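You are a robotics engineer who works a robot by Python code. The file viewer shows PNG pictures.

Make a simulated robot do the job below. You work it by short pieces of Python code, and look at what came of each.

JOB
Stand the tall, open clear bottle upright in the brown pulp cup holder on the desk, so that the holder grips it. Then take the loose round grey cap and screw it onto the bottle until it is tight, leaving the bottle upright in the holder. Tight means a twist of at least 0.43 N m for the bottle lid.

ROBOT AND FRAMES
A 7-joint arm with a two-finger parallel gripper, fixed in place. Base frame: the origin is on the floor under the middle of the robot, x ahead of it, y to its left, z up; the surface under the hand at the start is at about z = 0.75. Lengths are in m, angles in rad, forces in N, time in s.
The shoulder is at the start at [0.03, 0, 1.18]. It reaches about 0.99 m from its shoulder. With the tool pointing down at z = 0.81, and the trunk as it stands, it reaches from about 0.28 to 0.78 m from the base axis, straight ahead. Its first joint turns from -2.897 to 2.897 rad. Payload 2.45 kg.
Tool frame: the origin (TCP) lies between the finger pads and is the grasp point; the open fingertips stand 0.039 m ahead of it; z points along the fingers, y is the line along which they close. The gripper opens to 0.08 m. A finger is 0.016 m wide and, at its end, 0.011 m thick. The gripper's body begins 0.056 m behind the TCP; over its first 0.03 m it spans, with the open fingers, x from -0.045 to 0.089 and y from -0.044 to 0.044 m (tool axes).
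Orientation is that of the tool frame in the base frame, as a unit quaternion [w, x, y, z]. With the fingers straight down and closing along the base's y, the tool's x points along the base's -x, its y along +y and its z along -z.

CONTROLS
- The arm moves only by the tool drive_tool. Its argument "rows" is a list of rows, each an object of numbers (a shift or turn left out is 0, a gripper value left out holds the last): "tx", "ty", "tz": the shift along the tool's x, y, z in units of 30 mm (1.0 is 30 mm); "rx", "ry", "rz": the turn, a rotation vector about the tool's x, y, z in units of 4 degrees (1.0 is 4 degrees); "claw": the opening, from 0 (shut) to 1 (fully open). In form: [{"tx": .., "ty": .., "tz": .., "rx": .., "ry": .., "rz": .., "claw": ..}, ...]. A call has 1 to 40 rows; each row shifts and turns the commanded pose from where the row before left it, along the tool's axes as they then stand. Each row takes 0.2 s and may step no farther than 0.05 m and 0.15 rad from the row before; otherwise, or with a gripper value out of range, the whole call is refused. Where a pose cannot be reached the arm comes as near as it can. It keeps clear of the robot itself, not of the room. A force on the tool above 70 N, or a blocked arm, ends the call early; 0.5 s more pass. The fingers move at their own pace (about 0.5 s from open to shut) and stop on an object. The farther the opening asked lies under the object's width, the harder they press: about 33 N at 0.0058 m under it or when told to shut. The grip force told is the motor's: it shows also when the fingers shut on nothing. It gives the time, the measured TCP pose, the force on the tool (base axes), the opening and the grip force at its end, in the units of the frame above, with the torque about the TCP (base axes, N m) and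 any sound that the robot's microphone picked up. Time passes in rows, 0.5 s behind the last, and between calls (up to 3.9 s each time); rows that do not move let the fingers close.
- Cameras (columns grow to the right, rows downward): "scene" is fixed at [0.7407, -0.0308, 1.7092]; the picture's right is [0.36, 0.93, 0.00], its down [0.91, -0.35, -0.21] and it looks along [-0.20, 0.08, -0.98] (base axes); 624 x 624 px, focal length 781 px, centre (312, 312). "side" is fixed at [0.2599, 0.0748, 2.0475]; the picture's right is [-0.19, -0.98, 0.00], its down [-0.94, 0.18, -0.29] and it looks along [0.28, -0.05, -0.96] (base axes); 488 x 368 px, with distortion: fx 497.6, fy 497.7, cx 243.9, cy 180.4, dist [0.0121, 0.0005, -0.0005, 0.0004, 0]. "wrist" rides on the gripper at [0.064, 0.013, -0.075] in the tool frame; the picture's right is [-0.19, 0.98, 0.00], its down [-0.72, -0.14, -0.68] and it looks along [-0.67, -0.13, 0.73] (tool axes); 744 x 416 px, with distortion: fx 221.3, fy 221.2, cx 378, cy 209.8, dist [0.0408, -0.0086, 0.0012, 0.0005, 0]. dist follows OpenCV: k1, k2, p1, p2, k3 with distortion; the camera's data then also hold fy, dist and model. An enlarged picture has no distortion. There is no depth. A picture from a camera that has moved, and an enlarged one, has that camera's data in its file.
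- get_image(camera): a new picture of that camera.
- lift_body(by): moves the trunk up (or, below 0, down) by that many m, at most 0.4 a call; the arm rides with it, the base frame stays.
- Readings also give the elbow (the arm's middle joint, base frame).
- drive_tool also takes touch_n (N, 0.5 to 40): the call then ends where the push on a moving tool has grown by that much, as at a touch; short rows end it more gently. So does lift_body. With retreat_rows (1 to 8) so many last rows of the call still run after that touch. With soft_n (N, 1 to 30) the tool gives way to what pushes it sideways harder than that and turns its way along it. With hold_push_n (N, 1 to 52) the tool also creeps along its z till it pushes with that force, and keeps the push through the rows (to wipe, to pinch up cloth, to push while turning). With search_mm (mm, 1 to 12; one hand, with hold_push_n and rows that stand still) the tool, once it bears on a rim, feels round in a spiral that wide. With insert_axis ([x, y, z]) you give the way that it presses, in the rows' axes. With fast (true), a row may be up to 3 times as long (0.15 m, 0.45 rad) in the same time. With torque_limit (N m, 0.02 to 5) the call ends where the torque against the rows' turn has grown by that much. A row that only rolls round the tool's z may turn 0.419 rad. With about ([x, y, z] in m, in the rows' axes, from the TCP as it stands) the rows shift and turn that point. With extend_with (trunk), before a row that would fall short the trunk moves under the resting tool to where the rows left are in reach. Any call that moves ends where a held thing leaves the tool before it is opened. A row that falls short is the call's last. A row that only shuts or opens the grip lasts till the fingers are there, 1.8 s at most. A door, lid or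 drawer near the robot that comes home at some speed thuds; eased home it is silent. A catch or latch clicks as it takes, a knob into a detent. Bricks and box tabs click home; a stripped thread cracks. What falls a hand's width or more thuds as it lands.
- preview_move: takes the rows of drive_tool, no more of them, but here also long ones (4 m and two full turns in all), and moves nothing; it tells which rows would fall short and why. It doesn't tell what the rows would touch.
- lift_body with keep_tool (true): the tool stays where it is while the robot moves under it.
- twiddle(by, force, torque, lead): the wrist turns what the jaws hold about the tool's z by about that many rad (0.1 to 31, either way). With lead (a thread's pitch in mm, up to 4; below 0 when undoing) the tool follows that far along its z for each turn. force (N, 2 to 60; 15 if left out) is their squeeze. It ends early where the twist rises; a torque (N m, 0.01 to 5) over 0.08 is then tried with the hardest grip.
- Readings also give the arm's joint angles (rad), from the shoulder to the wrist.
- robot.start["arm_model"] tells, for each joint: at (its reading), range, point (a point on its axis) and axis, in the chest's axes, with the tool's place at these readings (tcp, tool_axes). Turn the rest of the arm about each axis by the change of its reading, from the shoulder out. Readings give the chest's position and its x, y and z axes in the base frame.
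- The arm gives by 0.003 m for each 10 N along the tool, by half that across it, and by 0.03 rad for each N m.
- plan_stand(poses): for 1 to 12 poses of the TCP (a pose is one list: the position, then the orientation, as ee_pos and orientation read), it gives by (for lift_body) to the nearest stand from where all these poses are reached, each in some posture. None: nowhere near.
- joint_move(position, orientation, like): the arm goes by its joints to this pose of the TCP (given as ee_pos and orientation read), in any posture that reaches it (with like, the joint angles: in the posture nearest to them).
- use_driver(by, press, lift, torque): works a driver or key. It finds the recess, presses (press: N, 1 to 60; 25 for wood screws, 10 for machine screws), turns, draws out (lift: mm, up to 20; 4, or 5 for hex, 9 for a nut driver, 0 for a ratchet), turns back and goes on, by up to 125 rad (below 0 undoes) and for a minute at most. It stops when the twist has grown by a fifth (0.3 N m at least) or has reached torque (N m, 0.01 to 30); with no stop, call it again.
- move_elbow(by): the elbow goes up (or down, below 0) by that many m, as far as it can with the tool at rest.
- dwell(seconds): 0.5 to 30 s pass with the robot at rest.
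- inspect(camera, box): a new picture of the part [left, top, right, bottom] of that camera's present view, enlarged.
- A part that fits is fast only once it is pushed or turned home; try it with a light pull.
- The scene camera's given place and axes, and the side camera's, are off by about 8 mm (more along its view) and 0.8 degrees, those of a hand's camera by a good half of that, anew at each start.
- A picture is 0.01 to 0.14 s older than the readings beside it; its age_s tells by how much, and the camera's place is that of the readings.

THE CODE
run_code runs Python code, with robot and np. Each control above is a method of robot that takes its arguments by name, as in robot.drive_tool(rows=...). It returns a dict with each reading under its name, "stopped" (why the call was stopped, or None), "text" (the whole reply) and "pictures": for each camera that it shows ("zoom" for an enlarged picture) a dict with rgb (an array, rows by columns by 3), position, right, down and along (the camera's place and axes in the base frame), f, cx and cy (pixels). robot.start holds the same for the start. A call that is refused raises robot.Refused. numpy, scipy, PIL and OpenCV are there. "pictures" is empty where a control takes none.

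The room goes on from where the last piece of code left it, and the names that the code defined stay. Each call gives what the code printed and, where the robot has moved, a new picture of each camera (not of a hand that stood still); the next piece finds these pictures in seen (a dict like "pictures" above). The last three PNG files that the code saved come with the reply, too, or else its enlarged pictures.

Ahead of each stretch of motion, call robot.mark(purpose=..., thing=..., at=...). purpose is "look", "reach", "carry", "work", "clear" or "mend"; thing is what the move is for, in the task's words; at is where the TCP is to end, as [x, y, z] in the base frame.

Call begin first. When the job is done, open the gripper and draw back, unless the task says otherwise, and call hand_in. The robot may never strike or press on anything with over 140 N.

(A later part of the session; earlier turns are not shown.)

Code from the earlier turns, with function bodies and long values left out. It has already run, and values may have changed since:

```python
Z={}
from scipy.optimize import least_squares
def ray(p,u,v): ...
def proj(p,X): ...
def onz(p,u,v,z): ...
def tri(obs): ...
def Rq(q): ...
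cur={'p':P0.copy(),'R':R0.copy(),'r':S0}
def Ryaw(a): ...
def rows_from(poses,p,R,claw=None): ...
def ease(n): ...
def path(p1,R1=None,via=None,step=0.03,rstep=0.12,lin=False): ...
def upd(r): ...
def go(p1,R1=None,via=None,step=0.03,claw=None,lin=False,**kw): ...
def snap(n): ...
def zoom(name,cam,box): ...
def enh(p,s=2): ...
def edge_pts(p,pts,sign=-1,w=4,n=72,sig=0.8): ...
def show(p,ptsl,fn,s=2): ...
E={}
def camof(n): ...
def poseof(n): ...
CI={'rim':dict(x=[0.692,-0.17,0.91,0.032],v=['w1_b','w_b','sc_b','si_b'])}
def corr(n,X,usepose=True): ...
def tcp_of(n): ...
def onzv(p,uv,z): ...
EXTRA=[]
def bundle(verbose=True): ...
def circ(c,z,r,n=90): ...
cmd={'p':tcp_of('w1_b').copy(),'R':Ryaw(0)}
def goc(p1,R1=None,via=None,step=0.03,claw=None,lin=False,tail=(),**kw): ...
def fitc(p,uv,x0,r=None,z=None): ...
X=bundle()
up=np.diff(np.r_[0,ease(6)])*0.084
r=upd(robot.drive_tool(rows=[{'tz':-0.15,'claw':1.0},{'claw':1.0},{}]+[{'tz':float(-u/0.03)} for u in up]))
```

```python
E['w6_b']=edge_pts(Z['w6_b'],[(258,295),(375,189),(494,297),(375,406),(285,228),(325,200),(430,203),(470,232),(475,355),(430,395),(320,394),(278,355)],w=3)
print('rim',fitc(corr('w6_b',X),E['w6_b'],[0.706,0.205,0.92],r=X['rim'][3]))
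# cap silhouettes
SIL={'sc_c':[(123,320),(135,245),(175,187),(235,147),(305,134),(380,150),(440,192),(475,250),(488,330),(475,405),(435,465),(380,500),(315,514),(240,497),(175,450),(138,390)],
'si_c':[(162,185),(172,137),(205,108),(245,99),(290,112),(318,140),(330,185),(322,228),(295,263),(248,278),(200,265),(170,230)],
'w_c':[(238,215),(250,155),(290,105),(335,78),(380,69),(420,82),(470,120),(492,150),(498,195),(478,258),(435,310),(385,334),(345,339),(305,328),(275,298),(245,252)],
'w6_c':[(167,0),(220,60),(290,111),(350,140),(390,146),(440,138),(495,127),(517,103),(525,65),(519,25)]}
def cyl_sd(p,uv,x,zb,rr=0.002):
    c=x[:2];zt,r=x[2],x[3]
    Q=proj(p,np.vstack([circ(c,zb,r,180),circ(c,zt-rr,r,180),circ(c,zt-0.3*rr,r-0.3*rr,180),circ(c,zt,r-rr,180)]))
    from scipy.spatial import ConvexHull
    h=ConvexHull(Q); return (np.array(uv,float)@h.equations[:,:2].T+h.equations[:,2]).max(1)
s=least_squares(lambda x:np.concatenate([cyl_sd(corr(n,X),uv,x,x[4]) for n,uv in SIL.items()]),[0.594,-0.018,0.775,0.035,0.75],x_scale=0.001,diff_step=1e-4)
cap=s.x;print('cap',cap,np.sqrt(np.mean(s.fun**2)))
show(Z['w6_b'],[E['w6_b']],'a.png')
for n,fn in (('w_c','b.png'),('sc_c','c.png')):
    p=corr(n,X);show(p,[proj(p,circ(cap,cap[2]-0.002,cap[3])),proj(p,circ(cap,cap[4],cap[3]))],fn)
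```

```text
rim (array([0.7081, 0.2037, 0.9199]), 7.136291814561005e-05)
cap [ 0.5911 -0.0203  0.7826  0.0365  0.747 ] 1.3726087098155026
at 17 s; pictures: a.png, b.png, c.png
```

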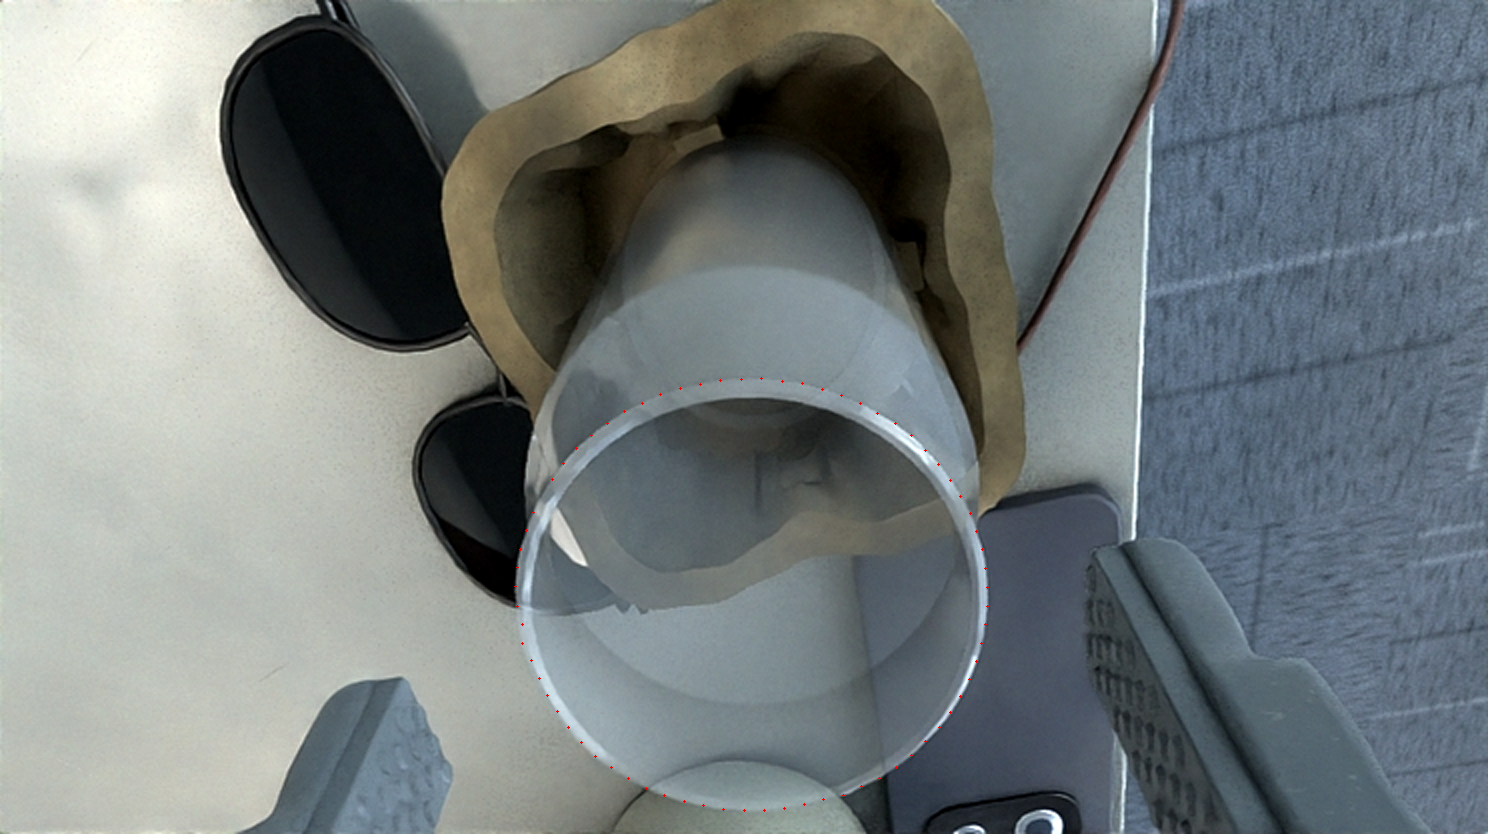

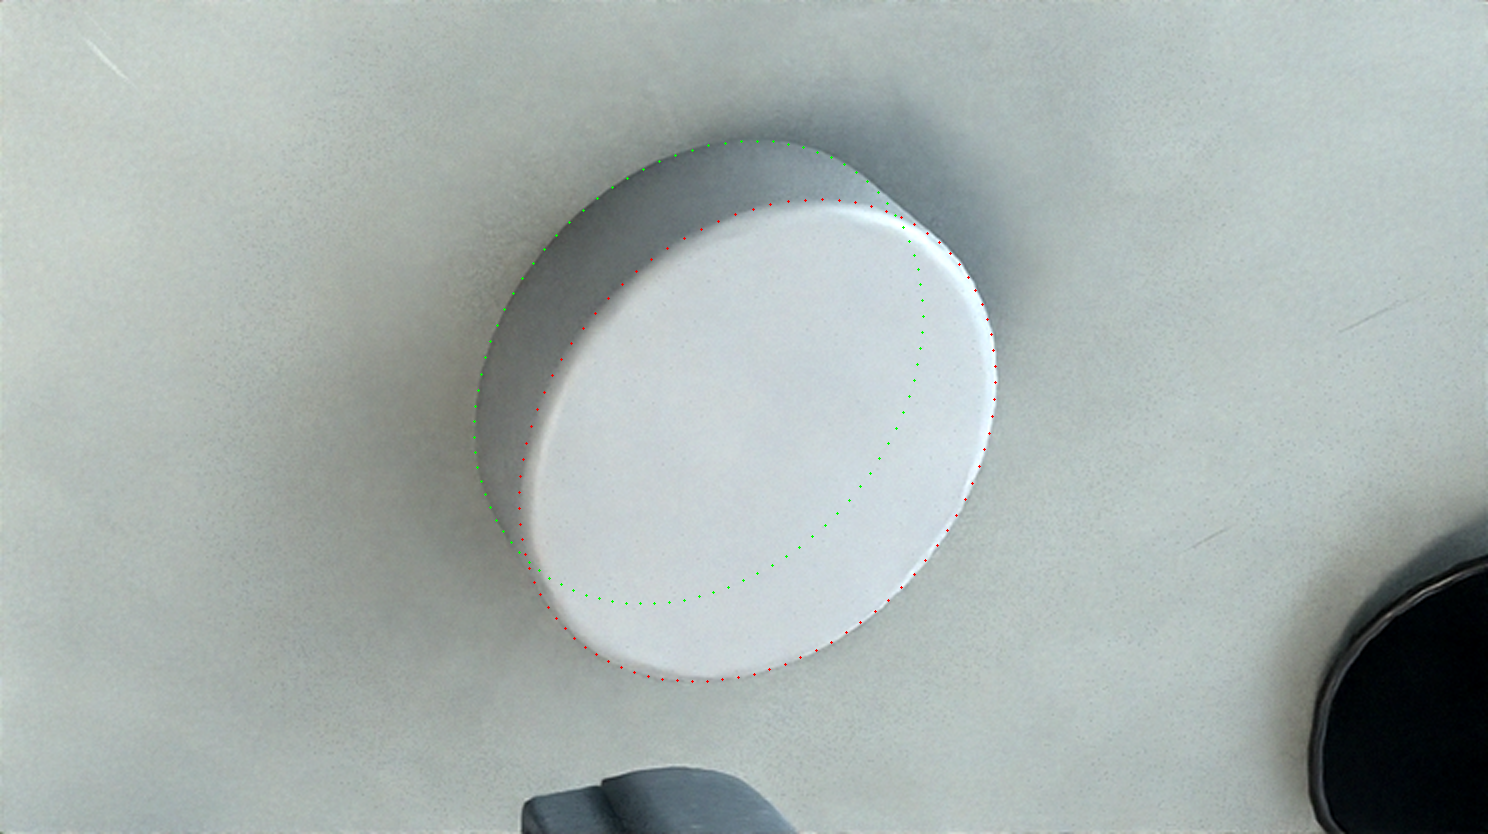

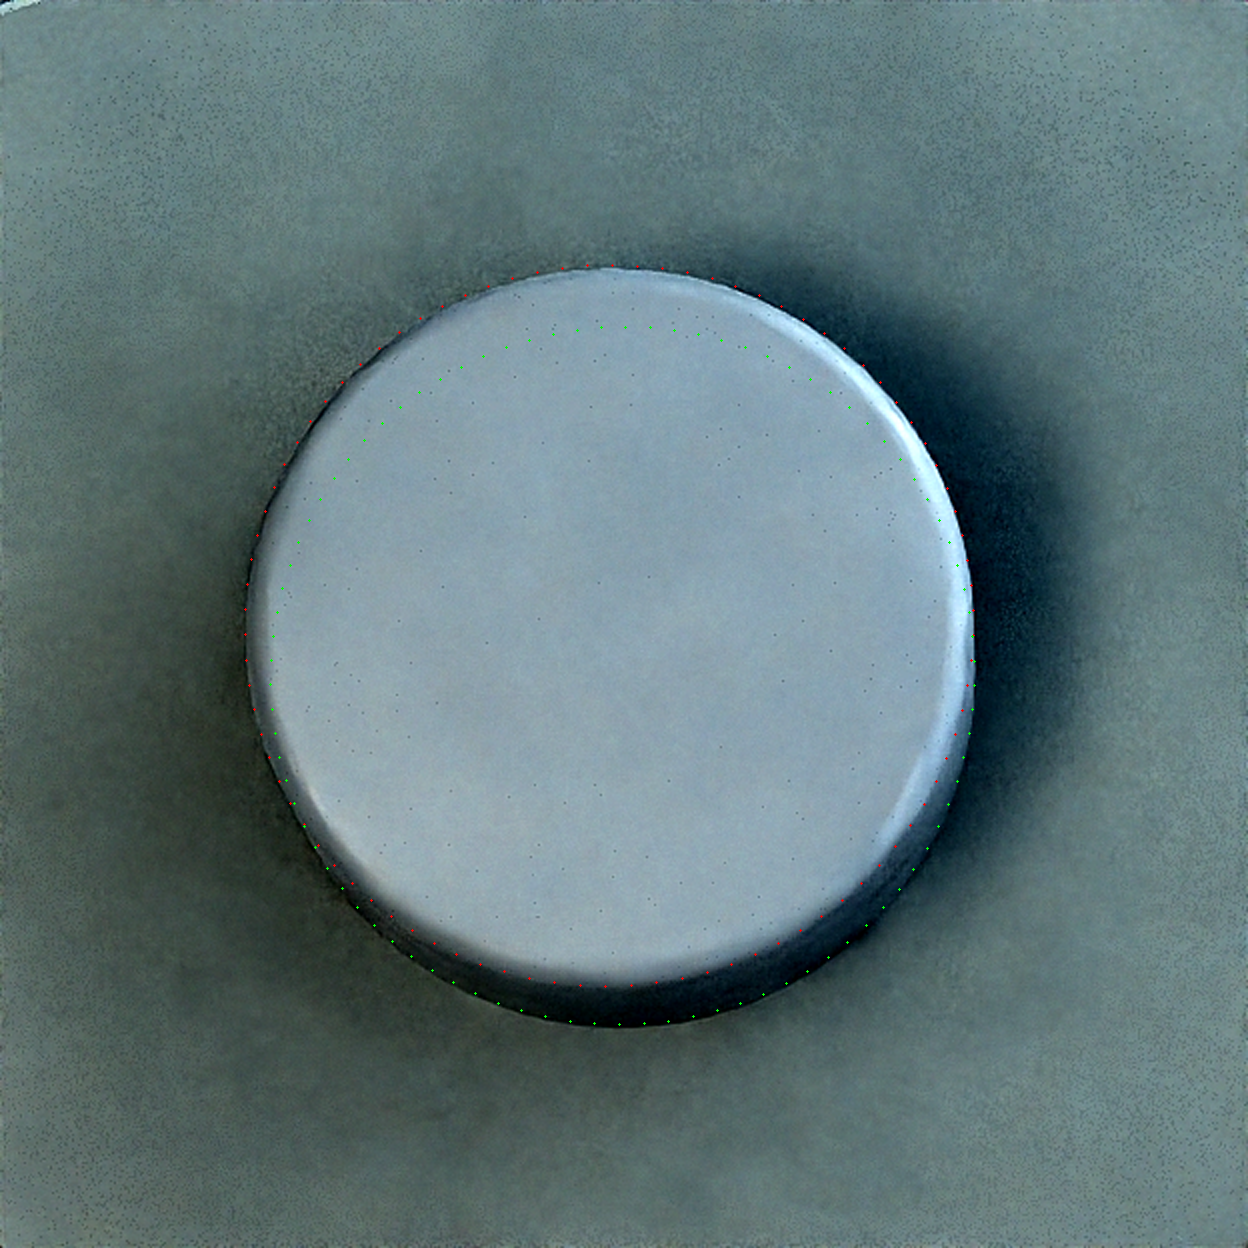

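```python
def goc(p1,R1=None,via=None,step=0.03,claw=None,lin=False,tail=(),rstep=0.145,preview=False,**kw):
    cur['p'],cur['R']=cmd['p'].copy(),cmd['R'].copy()
    ps=path(p1,R1,via,step,rstep,lin=lin)
    rows=rows_from(ps,cur['p'],cur['R'],claw)+list(tail)
    if preview:
        print(robot.preview_move(rows=rows)['text']); return ps
    r=upd(robot.drive_tool(rows=rows,**kw)); print('stopped:',r['stopped'])
    if r['stopped']: cmd['p'],cmd['R']=cur['p'].copy(),cur['R'].copy()
    else: cmd['p'],cmd['R']=ps[-1]
    return r
cmd['p']=np.array([0.706,0.2039,0.9753]);cmd['R']=Ryaw(0)
T=[0.591,-0.0203,0.855];via=[[0.66,0.11,1.0],[0.595,-0.015,0.97]]
ps=goc(T,Ryaw(2.7),via,preview=True)
cl=[(np.linalg.norm(p[:2]-[0.708,0.204]),p[2]-0.039) for p,_ in ps]
assert all(d>0.14 or z>0.932 for d,z in cl),cl
robot.mark(purpose='reach',thing='grey cap',at=T)
r=goc(T,Ryaw(2.7),via)
zoom('w7_c','wrist',[230,30,520,193]);print(tcp_of('w7_c'))
zoom('sc7_h','scene',[435,305,585,455]);zoom('si7_h','side',[108,118,208,194]);
```

```text
every row is in reach
t: 23.2
ee_pos: [0.5898, -0.0212, 0.8548]
orientation: [0.0, 0.976, -0.219, -0.001]
ft_force: [-0.1, 0.9, -0.9]
ft_torque: [0.0, -0.02, -0.04]
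width: 0.08
finger_force: 0.1
joint angles: [0.386, 1.044, 0.478, 1.703, -0.785, 0.595, -2.138]
elbow: [0.3783, -0.119, 1.3534]
joints allow a turn about the tool's z of: [6.283, -1.047]
trunk travel left (down, up): [-0.208, 0.332]
chest position: [-0.0006, 0.0001, 1.1794]
chest axes: [[1.0, 0.0, -0.0004], [0.0, 1.0, 0.0], [0.0004, 0.0, 1.0]]
stopped: None
[ 0.5906 -0.0205  0.8551]
at 23 s; pictures: scene, wrist, side, 045_zoom.png, 046_zoom.png, 047_zoom.png
```

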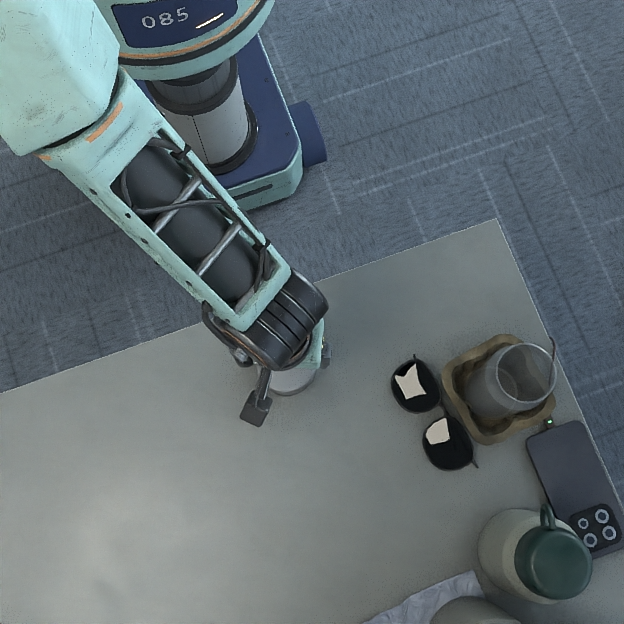

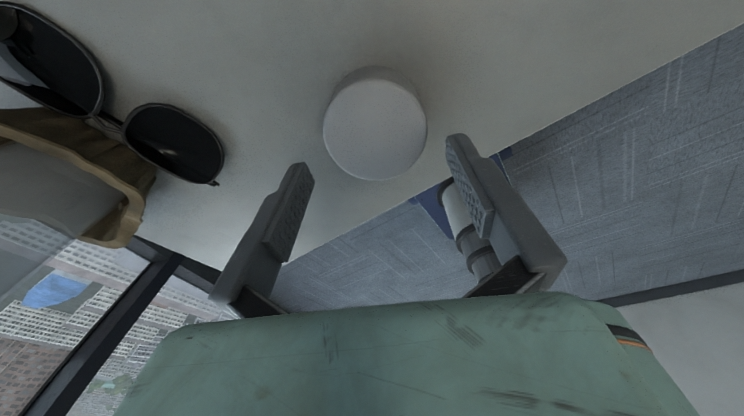

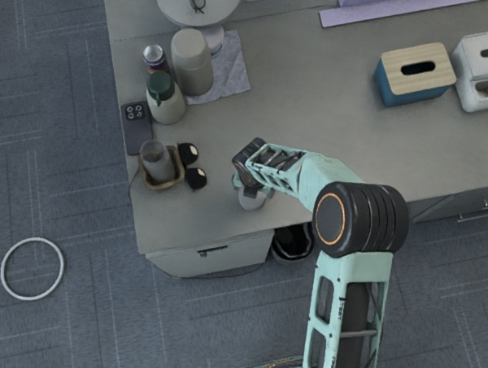

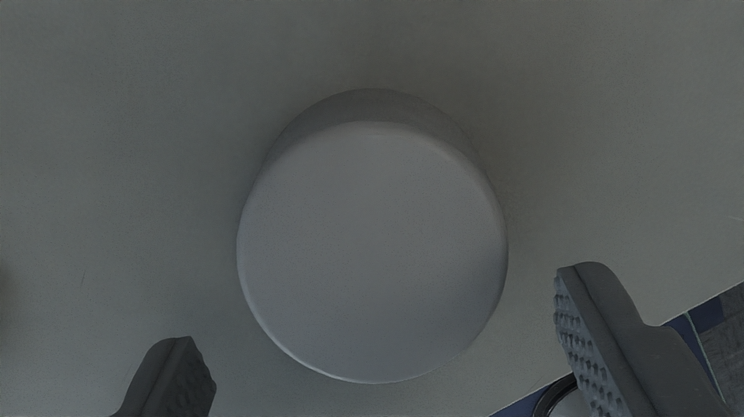

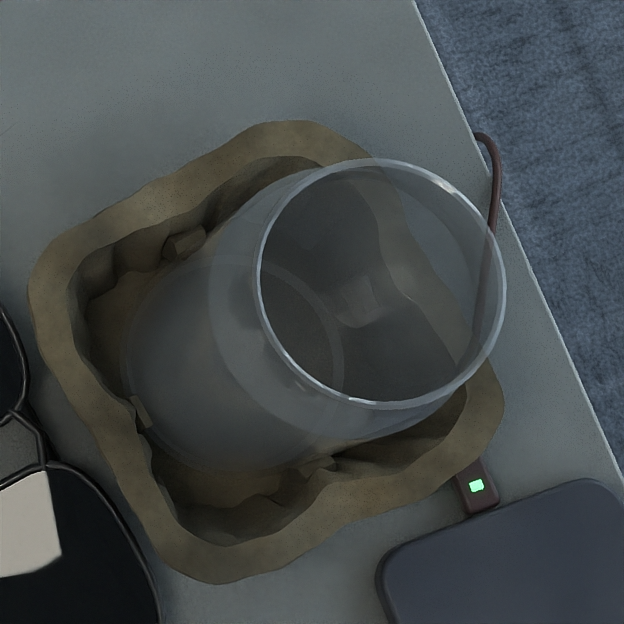

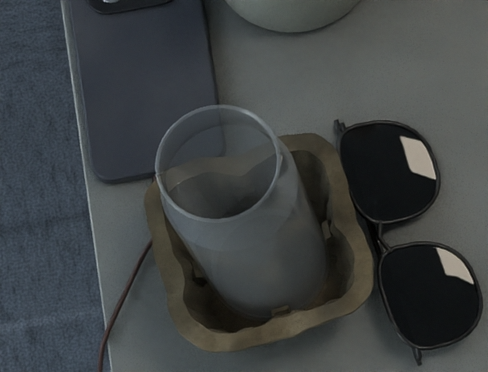

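```python
SIL['w7_c']=[(236,255),(243,210),(268,153),(295,118),(330,96),(370,88),(415,96),(452,120),(476,153),(502,212),(509,255),(497,305),(465,351),(420,376),(375,384),(325,376),(280,348),(248,304)]
E['sc7_h']=edge_pts(Z['sc7_h'],[(253,282),(380,158),(507,285),(380,410),(290,195),(468,194),(470,372),(290,372)],w=3)
E['si7_h']=edge_pts(Z['si7_h'],[(155,167),(220,104),(283,162),(218,224),(174,124),(264,120),(265,205),(172,206)],w=2.5)
CI['rim2']=dict(x=[0.708,0.204,0.92,0.0308],v=['w6_b','sc7_h','si7_h'])
CI['cap']=dict(x=list(cap),v=[])
CI['posew7']=dict(x=[0.]*6,v=[])
EXTRA[:]=[lambda X:(X['rim2'][3]-X['rim'][3])/0.00005,
 lambda X:(X['rim2'][2]-X['rim'][2]-0.0045)/0.0007,
 lambda X:np.concatenate([cyl_sd(corr(n,X),uv,X['cap'],X['cap'][4])/2.0 for n,uv in SIL.items()])]
print('before',cyl_sd(corr('w7_c',X),SIL['w7_c'],cap,cap[4]))
X=bundle();cap=X['cap']
p=corr('w7_c',X);show(p,[proj(p,circ(cap,cap[2]-0.002,cap[3])),proj(p,circ(cap,cap[4],cap[3]))],'a.png')
p=corr('sc7_h',X);show(p,[E['sc7_h'],proj(p,circ(X['rim2'],0.755,0.0335))],'b.png')
```

```text
before [  0.5477  -3.5959  -3.8226  -7.2097  -9.437  -10.6307 -10.0477  -8.5076
  -6.5935  -4.8224  -0.8781   2.2093   6.7075   7.0537   7.6615   8.0397
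   6.1334   3.6671]
wrist [ 0.0029  0.0014 -0.0011 -0.0018 -0.0025  0.0006] +- [0.0007 0.0003 0.0013 0.0017 0.0026 0.002 ]
scene [ 0.0012 -0.0032  0.0009 -0.0043  0.0089  0.0215] +- [0.003  0.0026 0.0021 0.0029 0.0034 0.002 ]
side [ 0.0084 -0.0035  0.0018 -0.0027  0.0055 -0.0025] +- [0.0043 0.0042 0.0027 0.0031 0.0035 0.0023]
pad [ 0.0075  0.0409  0.0391 -0.0201] +- [0.0002 0.0004 0.001  0.0011]
lensA [0.8862 0.2687 0.7601] +- [0.0012 0.0011 0.0022]
lensB [0.8868 0.2451 0.7597] +- [0.0013 0.0011 0.0025]
lensC [0.9056 0.268  0.7612] +- [0.0014 0.0013 0.0025]
napk [ 0.9054 -0.0788  0.7553] +- [0.0019 0.0012 0.0026]
rib+y [0.7011 0.2396 0.7808] +- [0.0008 0.0008 0.002 ]
rib+x [0.7412 0.2094 0.7808] +- [0.0008 0.0008 0.0019]
rib-y [0.7111 0.1691 0.7814] +- [0.0008 0.0009 0.0032]
rib-x [0.6707 0.1996 0.7801] +- [0.0007 0.0007 0.0026]
scrA [ 0.6523 -0.2788  0.7526] +- [0.0012 0.0013 0.0032]
scrB [ 0.6832 -0.1097  0.747 ] +- [0.0014 0.0009 0.0037]
scrC [ 0.6893 -0.0762  0.7527] +- [0.0014 0.0012 0.0036]
scrD [ 0.7254 -0.069   0.7486] +- [0.002  0.0012 0.0042]
napk2 [0.8925 0.1054 0.7532] +- [0.0013 0.0013 0.0026]
rim [ 0.6894 -0.1734  0.9168  0.0307] +- [0.0007 0.0005 0.0016 0.0001]
rim2 [0.7071 0.2041 0.9212 0.0307] +- [0.0007 0.0006 0.0015 0.0001]
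cap [ 0.5901 -0.0195  0.7843  0.0364  0.7484] +- [0.0005 0.0005 0.0015 0.0001 0.0016]
posew7 [ 0.0001 -0.0002 -0.0003 -0.0002 -0.0001  0.    ] +- [0.0007 0.0006 0.0006 0.0015 0.0015 0.0015]
posew6 [-0.0001  0.0001  0.     -0.0001  0.      0.0002] +- [0.0006 0.0006 0.0006 0.0013 0.0014 0.0014]
posew3 [ 0.      0.      0.0001  0.0001 -0.0001 -0.0001] +- [0.0006 0.0006 0.0007 0.0014 0.0014 0.0014]
posew [ 0.0001  0.     -0.      0.0002 -0.0001 -0.0003] +- [0.0006 0.0006 0.0006 0.0012 0.0013 0.0012]
posew1 [-0.0002  0.0001  0.0002  0.0001 -0.0001 -0.0001] +- [0.0006 0.0005 0.0006 0.0013 0.0014 0.0013]
{'pw': 0.53, 'pscene': 1.1, 'pside': 0.69, 'posew7': 0.21, 'posew6': 0.11, 'posew3': 0.05, 'posew': 0.14, 'posew1': 0.21, 'pad': 0.32, 'lensA': 0.26, 'lensB': 0.25, 'lensC': 0.38, 'napk': 0.15, 'rib+y': 0.69, 'rib+x': 0.13, 'rib-y': 0.15, 'rib-x': 0.35, 'scrA': 0.04, 'scrB': 0.21, 'scrC': 0.55, 'scrD': 0.01, 'napk2': 0.88, 'rimw1_b': 0.19, 'rimw_b': 0.24, 'rimsc_b': 0.23, 'rimsi_b': 0.15, 'rim2w6_b': 0.13, 'rim2sc7_h': 0.32, 'rim2si7_h': 0.3, 'fi': 0.49, 'ex0': 0.22, 'ex1': 0.25, 'ex2': 0.47}
at 23 s; pictures: a.png, b.png
```

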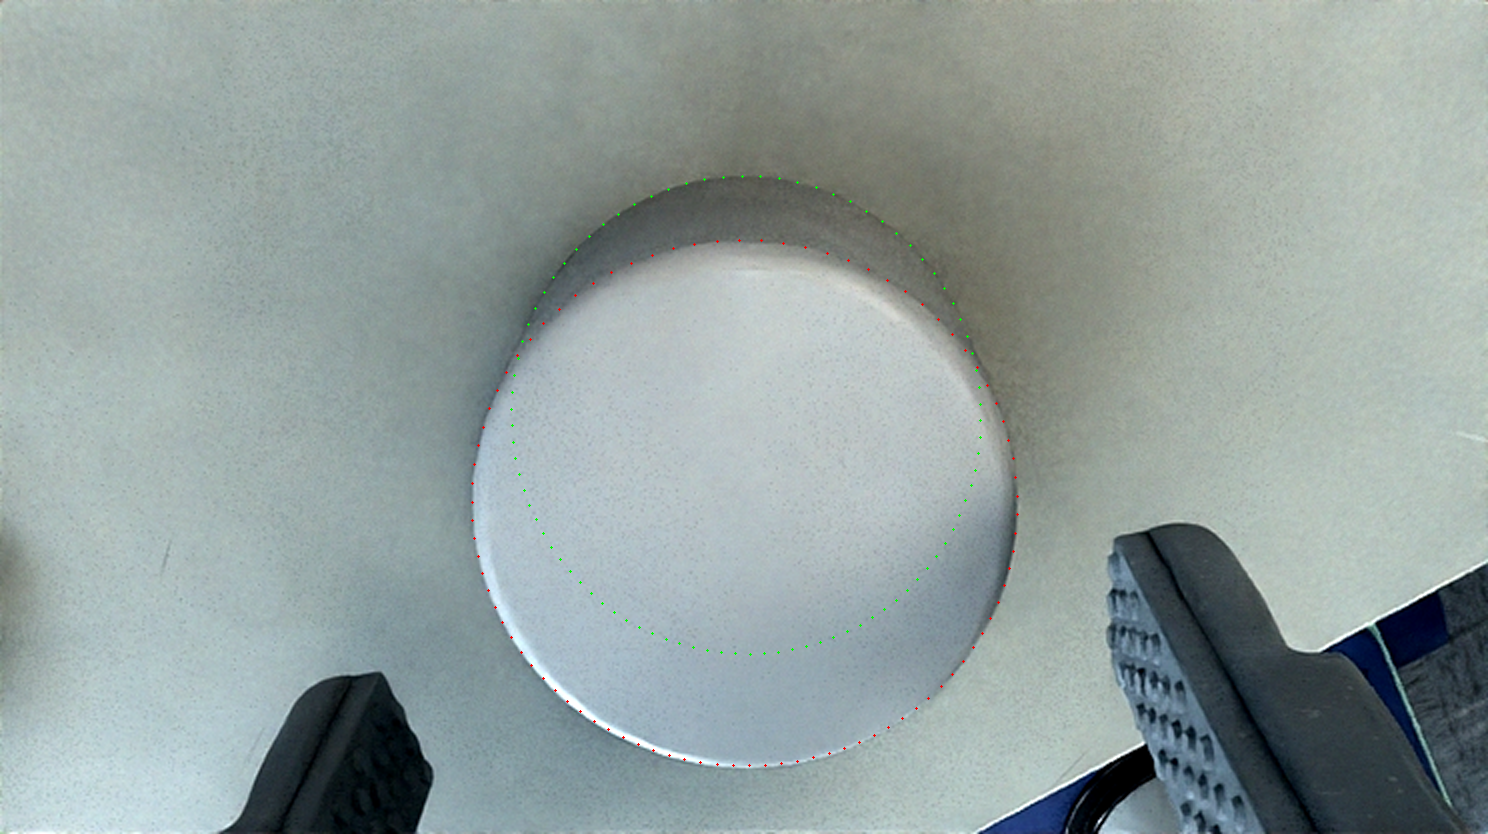

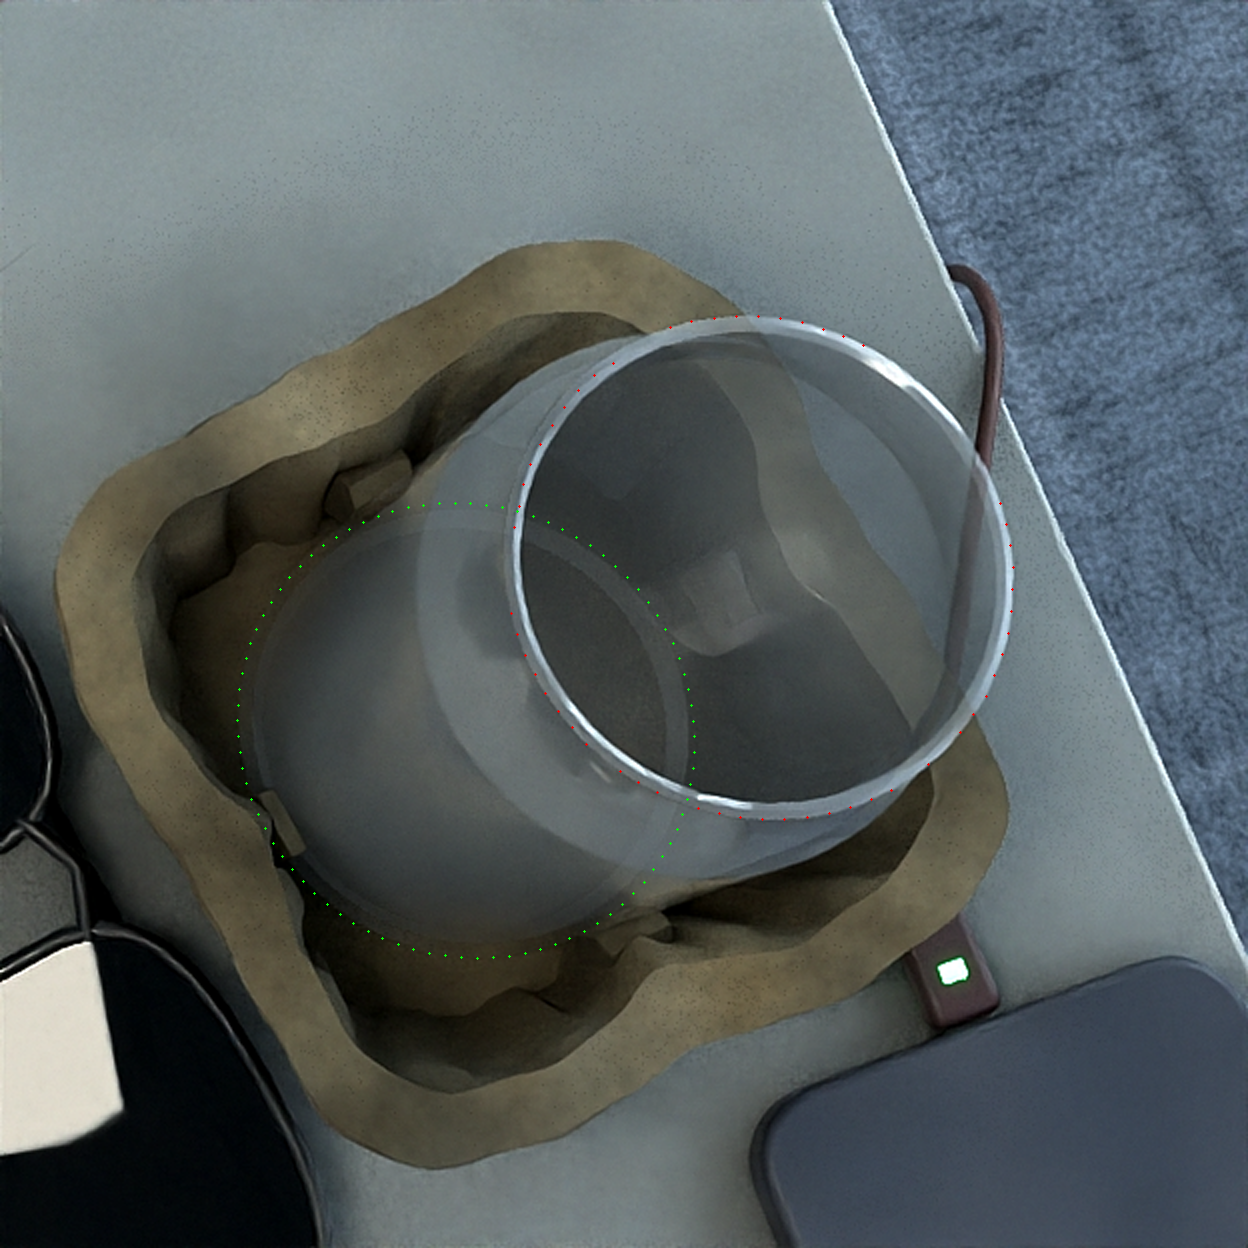

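```python
cmd['p']=np.array([0.5907,-0.0206,0.855])
G=[0.5901,-0.0195,0.794]
robot.mark(purpose='reach',thing='grey cap',at=G)
r=goc(G,via=[[0.5901,-0.0195,0.845]],step=0.015)
if not r['stopped'] and np.linalg.norm(r['ft_force'])<3 and np.linalg.norm(cur['p']-G)<0.003:
    r=upd(robot.drive_tool(rows=[{'claw':0.0}]))
zoom('w8_c','wrist',[210,85,540,270]);print(tcp_of('w8_c'))
p=corr('w8_c',X);show(p,[proj(p,circ(cap,cap[2]-0.002,cap[3])),proj(p,circ(cap,cap[4],cap[3]))],'a.png')
```

```text
t: 24.9
ee_pos: [0.5894, -0.0197, 0.7943]
orientation: [0.0, 0.975, -0.22, -0.001]
ft_force: [0.3, 0.0, 0.5]
ft_torque: [0.03, 0.02, 0.02]
width: 0.08
finger_force: 0.0
joint angles: [0.344, 1.157, 0.417, 1.646, -0.831, 0.525, -2.107]
elbow: [0.4013, -0.1191, 1.3104]
joints allow a turn about the tool's z of: [6.283, -1.047]
trunk travel left (down, up): [-0.208, 0.332]
chest position: [-0.0006, 0.0001, 1.1794]
chest axes: [[1.0, 0.0, -0.0003], [0.0, 1.0, 0.0], [0.0003, 0.0, 1.0]]
stopped: None
t: 26.1
ee_pos: [0.5895, -0.0194, 0.7938]
orientation: [0.0, 0.975, -0.22, -0.001]
ft_force: [-0.2, 0.3, 0.5]
mean force: [-0.06, 0.08, 0.0]
ft_torque: [0.0, 0.02, 0.04]
width: 0.0728
finger_force: 33.3
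joint angles: [0.342, 1.159, 0.417, 1.646, -0.831, 0.525, -2.107]
elbow: [0.4027, -0.1161, 1.3088]
joints allow a turn about the tool's z of: [6.283, -1.047]
trunk travel left (down, up): [-0.208, 0.332]
chest position: [-0.0005, 0.0001, 1.1794]
chest axes: [[1.0, 0.0, -0.0004], [0.0, 1.0, 0.0], [0.0004, 0.0, 1.0]]
[ 0.5902 -0.0194  0.7939]
at 26 s; pictures: scene, wrist, side, a.png
```

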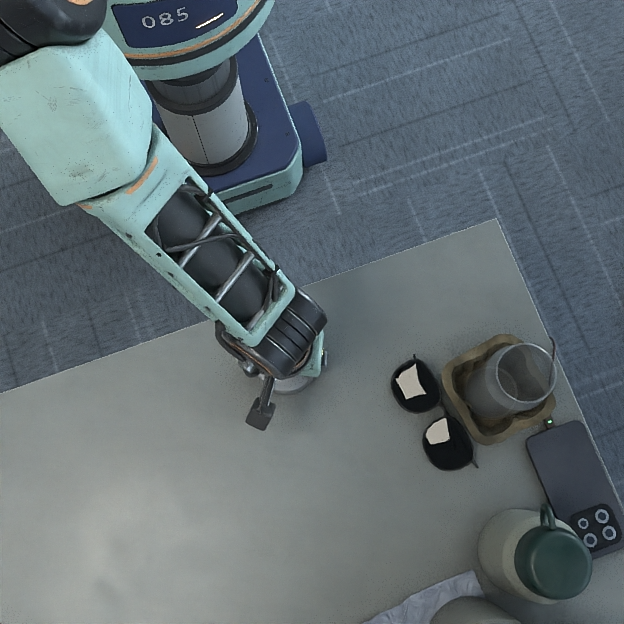

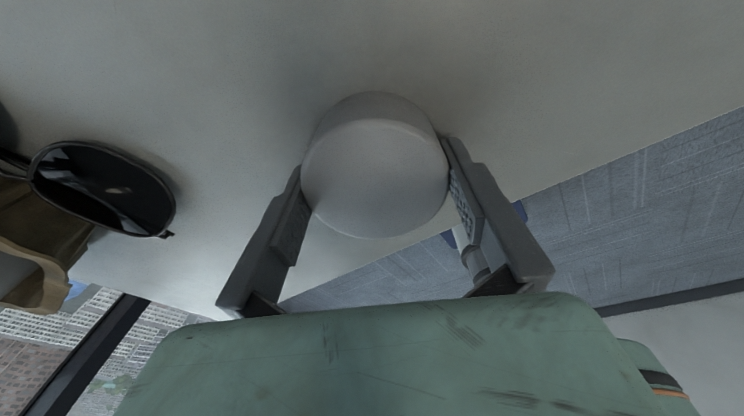

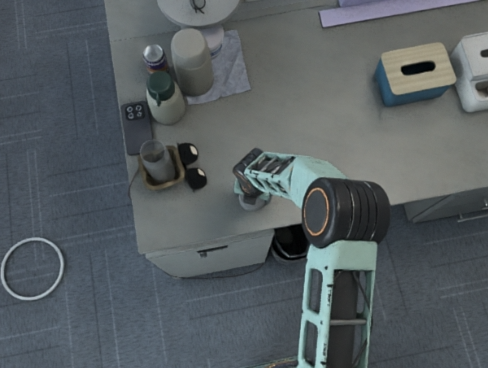

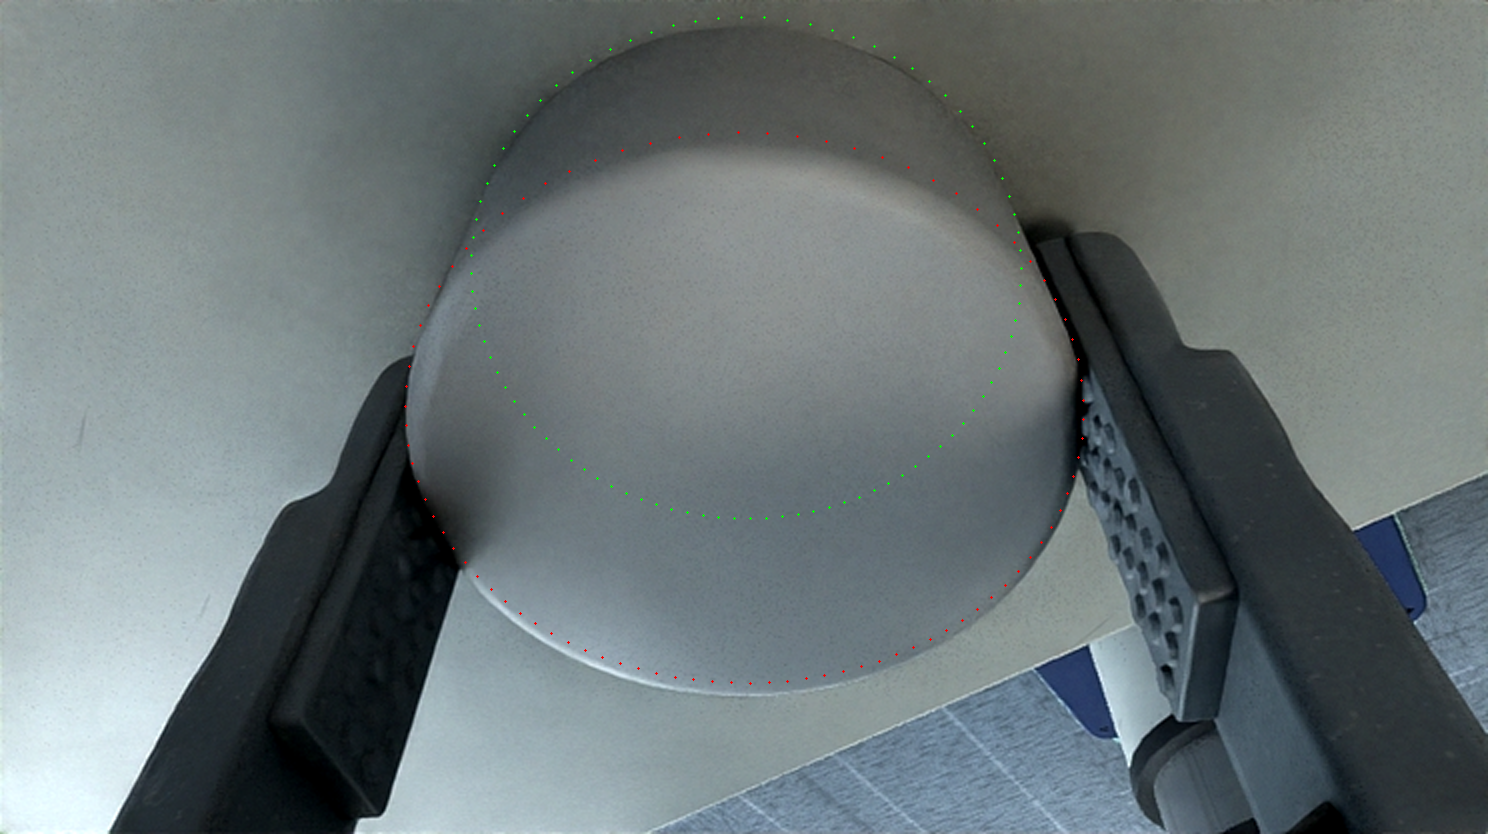

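```python
sil8=np.array([(405,415),(415,350),(445,285),(490,185),(545,105),(610,57),(680,32),(750,24),(830,37),(900,66),(960,115),(1005,190),(1070,495),(1020,580),(950,637),(850,680),(750,697),(650,688),(560,652),(490,602),(425,500)])/2
def cap_in_hand(n,sil):
    p=corr(n,X);t=tcp_of(n);h=cap[2]-cap[4]
    s=least_squares(lambda x:cyl_sd(p,sil,np.r_[t+x/1000,cap[3]],t[2]+x[2]/1000-h),[0.5,0.5,-10.],diff_step=1e-3)
    return Z[n]['R'].T@s.x/1000,np.sqrt(np.mean(s.fun**2))
off,e=cap_in_hand('w8_c',sil8);print(off,e)
YAW=3.0
T=np.r_[X['rim2'][:2]-(Ryaw(YAW)@off)[:2],0.985];print(T)
via=[[0.59,-0.02,0.93],[0.63,0.06,1.01]]
ps=goc(T,Ryaw(YAW),via,step=0.035,preview=True)
cl=[(np.linalg.norm(p[:2]-[0.707,0.204]),p[2]-0.046) for p,_ in ps];print(np.array(cl))
assert all(d>0.095 or z>0.932 for d,z in cl)
robot.mark(purpose='carry',thing='grey cap',at=[float(a) for a in T])
r=goc(T,Ryaw(YAW),via,step=0.035)
zoom('w9_c','wrist',[210,85,540,270]);print(tcp_of('w9_c'))
zoom('w9_b','wrist',[240,10,510,162]);zoom('sc9_h','scene',[445,290,615,460]);zoom('si9_h','side',[108,118,208,194])
show(Z['w9_c'],[sil8],'a.png')
c=X['rim2'];cc=tcp_of('w9_c')+Ryaw(YAW)@off
p=corr('w9_b',X);show(p,[proj(p,circ(c,c[2],c[3])),proj(p,circ(c,c[2]-0.031,0.0348))],'b.png')
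p=corr('sc9_h',X);show(p,[proj(p,circ(c,c[2],c[3])),proj(p,circ(cc,cc[2]-0.036,cap[3]))],'c.png')
```

```text
[-0.0006  0.0001  0.0089] 0.8742862472805268
[0.7077 0.2041 0.985 ]
every row is in reach
[[0.2521 0.7593]
 [0.251  0.7757]
 [0.2481 0.7968]
 [0.2421 0.8216]
 [0.2315 0.8487]
 [0.215  0.8757]
 [0.1922 0.9   ]
 [0.1643 0.9192]
 [0.1337 0.9323]
 [0.1029 0.9398]
 [0.074  0.943 ]
 [0.0484 0.9435]
 [0.0272 0.9423]
 [0.0108 0.9406]
 [0.0007 0.939 ]]
t: 29.6
ee_pos: [0.7075, 0.2043, 0.9854]
orientation: [-0.001, 0.997, -0.071, -0.001]
ft_force: [-0.3, -0.1, 0.1]
ft_torque: [-0.02, -0.01, -0.02]
width: 0.0728
finger_force: 33.4
joint angles: [0.026, 1.133, 0.675, 1.094, -0.677, 1.126, -2.363]
elbow: [0.4102, 0.0162, 1.324]
joints allow a turn about the tool's z of: [6.109, -0.698]
trunk travel left (down, up): [-0.208, 0.332]
chest position: [-0.0005, 0.0002, 1.1794]
chest axes: [[1.0, 0.0, -0.0004], [0.0, 1.0, 0.0], [0.0004, 0.0, 1.0]]
stopped: None
[0.7075 0.2048 0.9853]
at 30 s; pictures: scene, wrist, side, a.png, b.png, c.png
```

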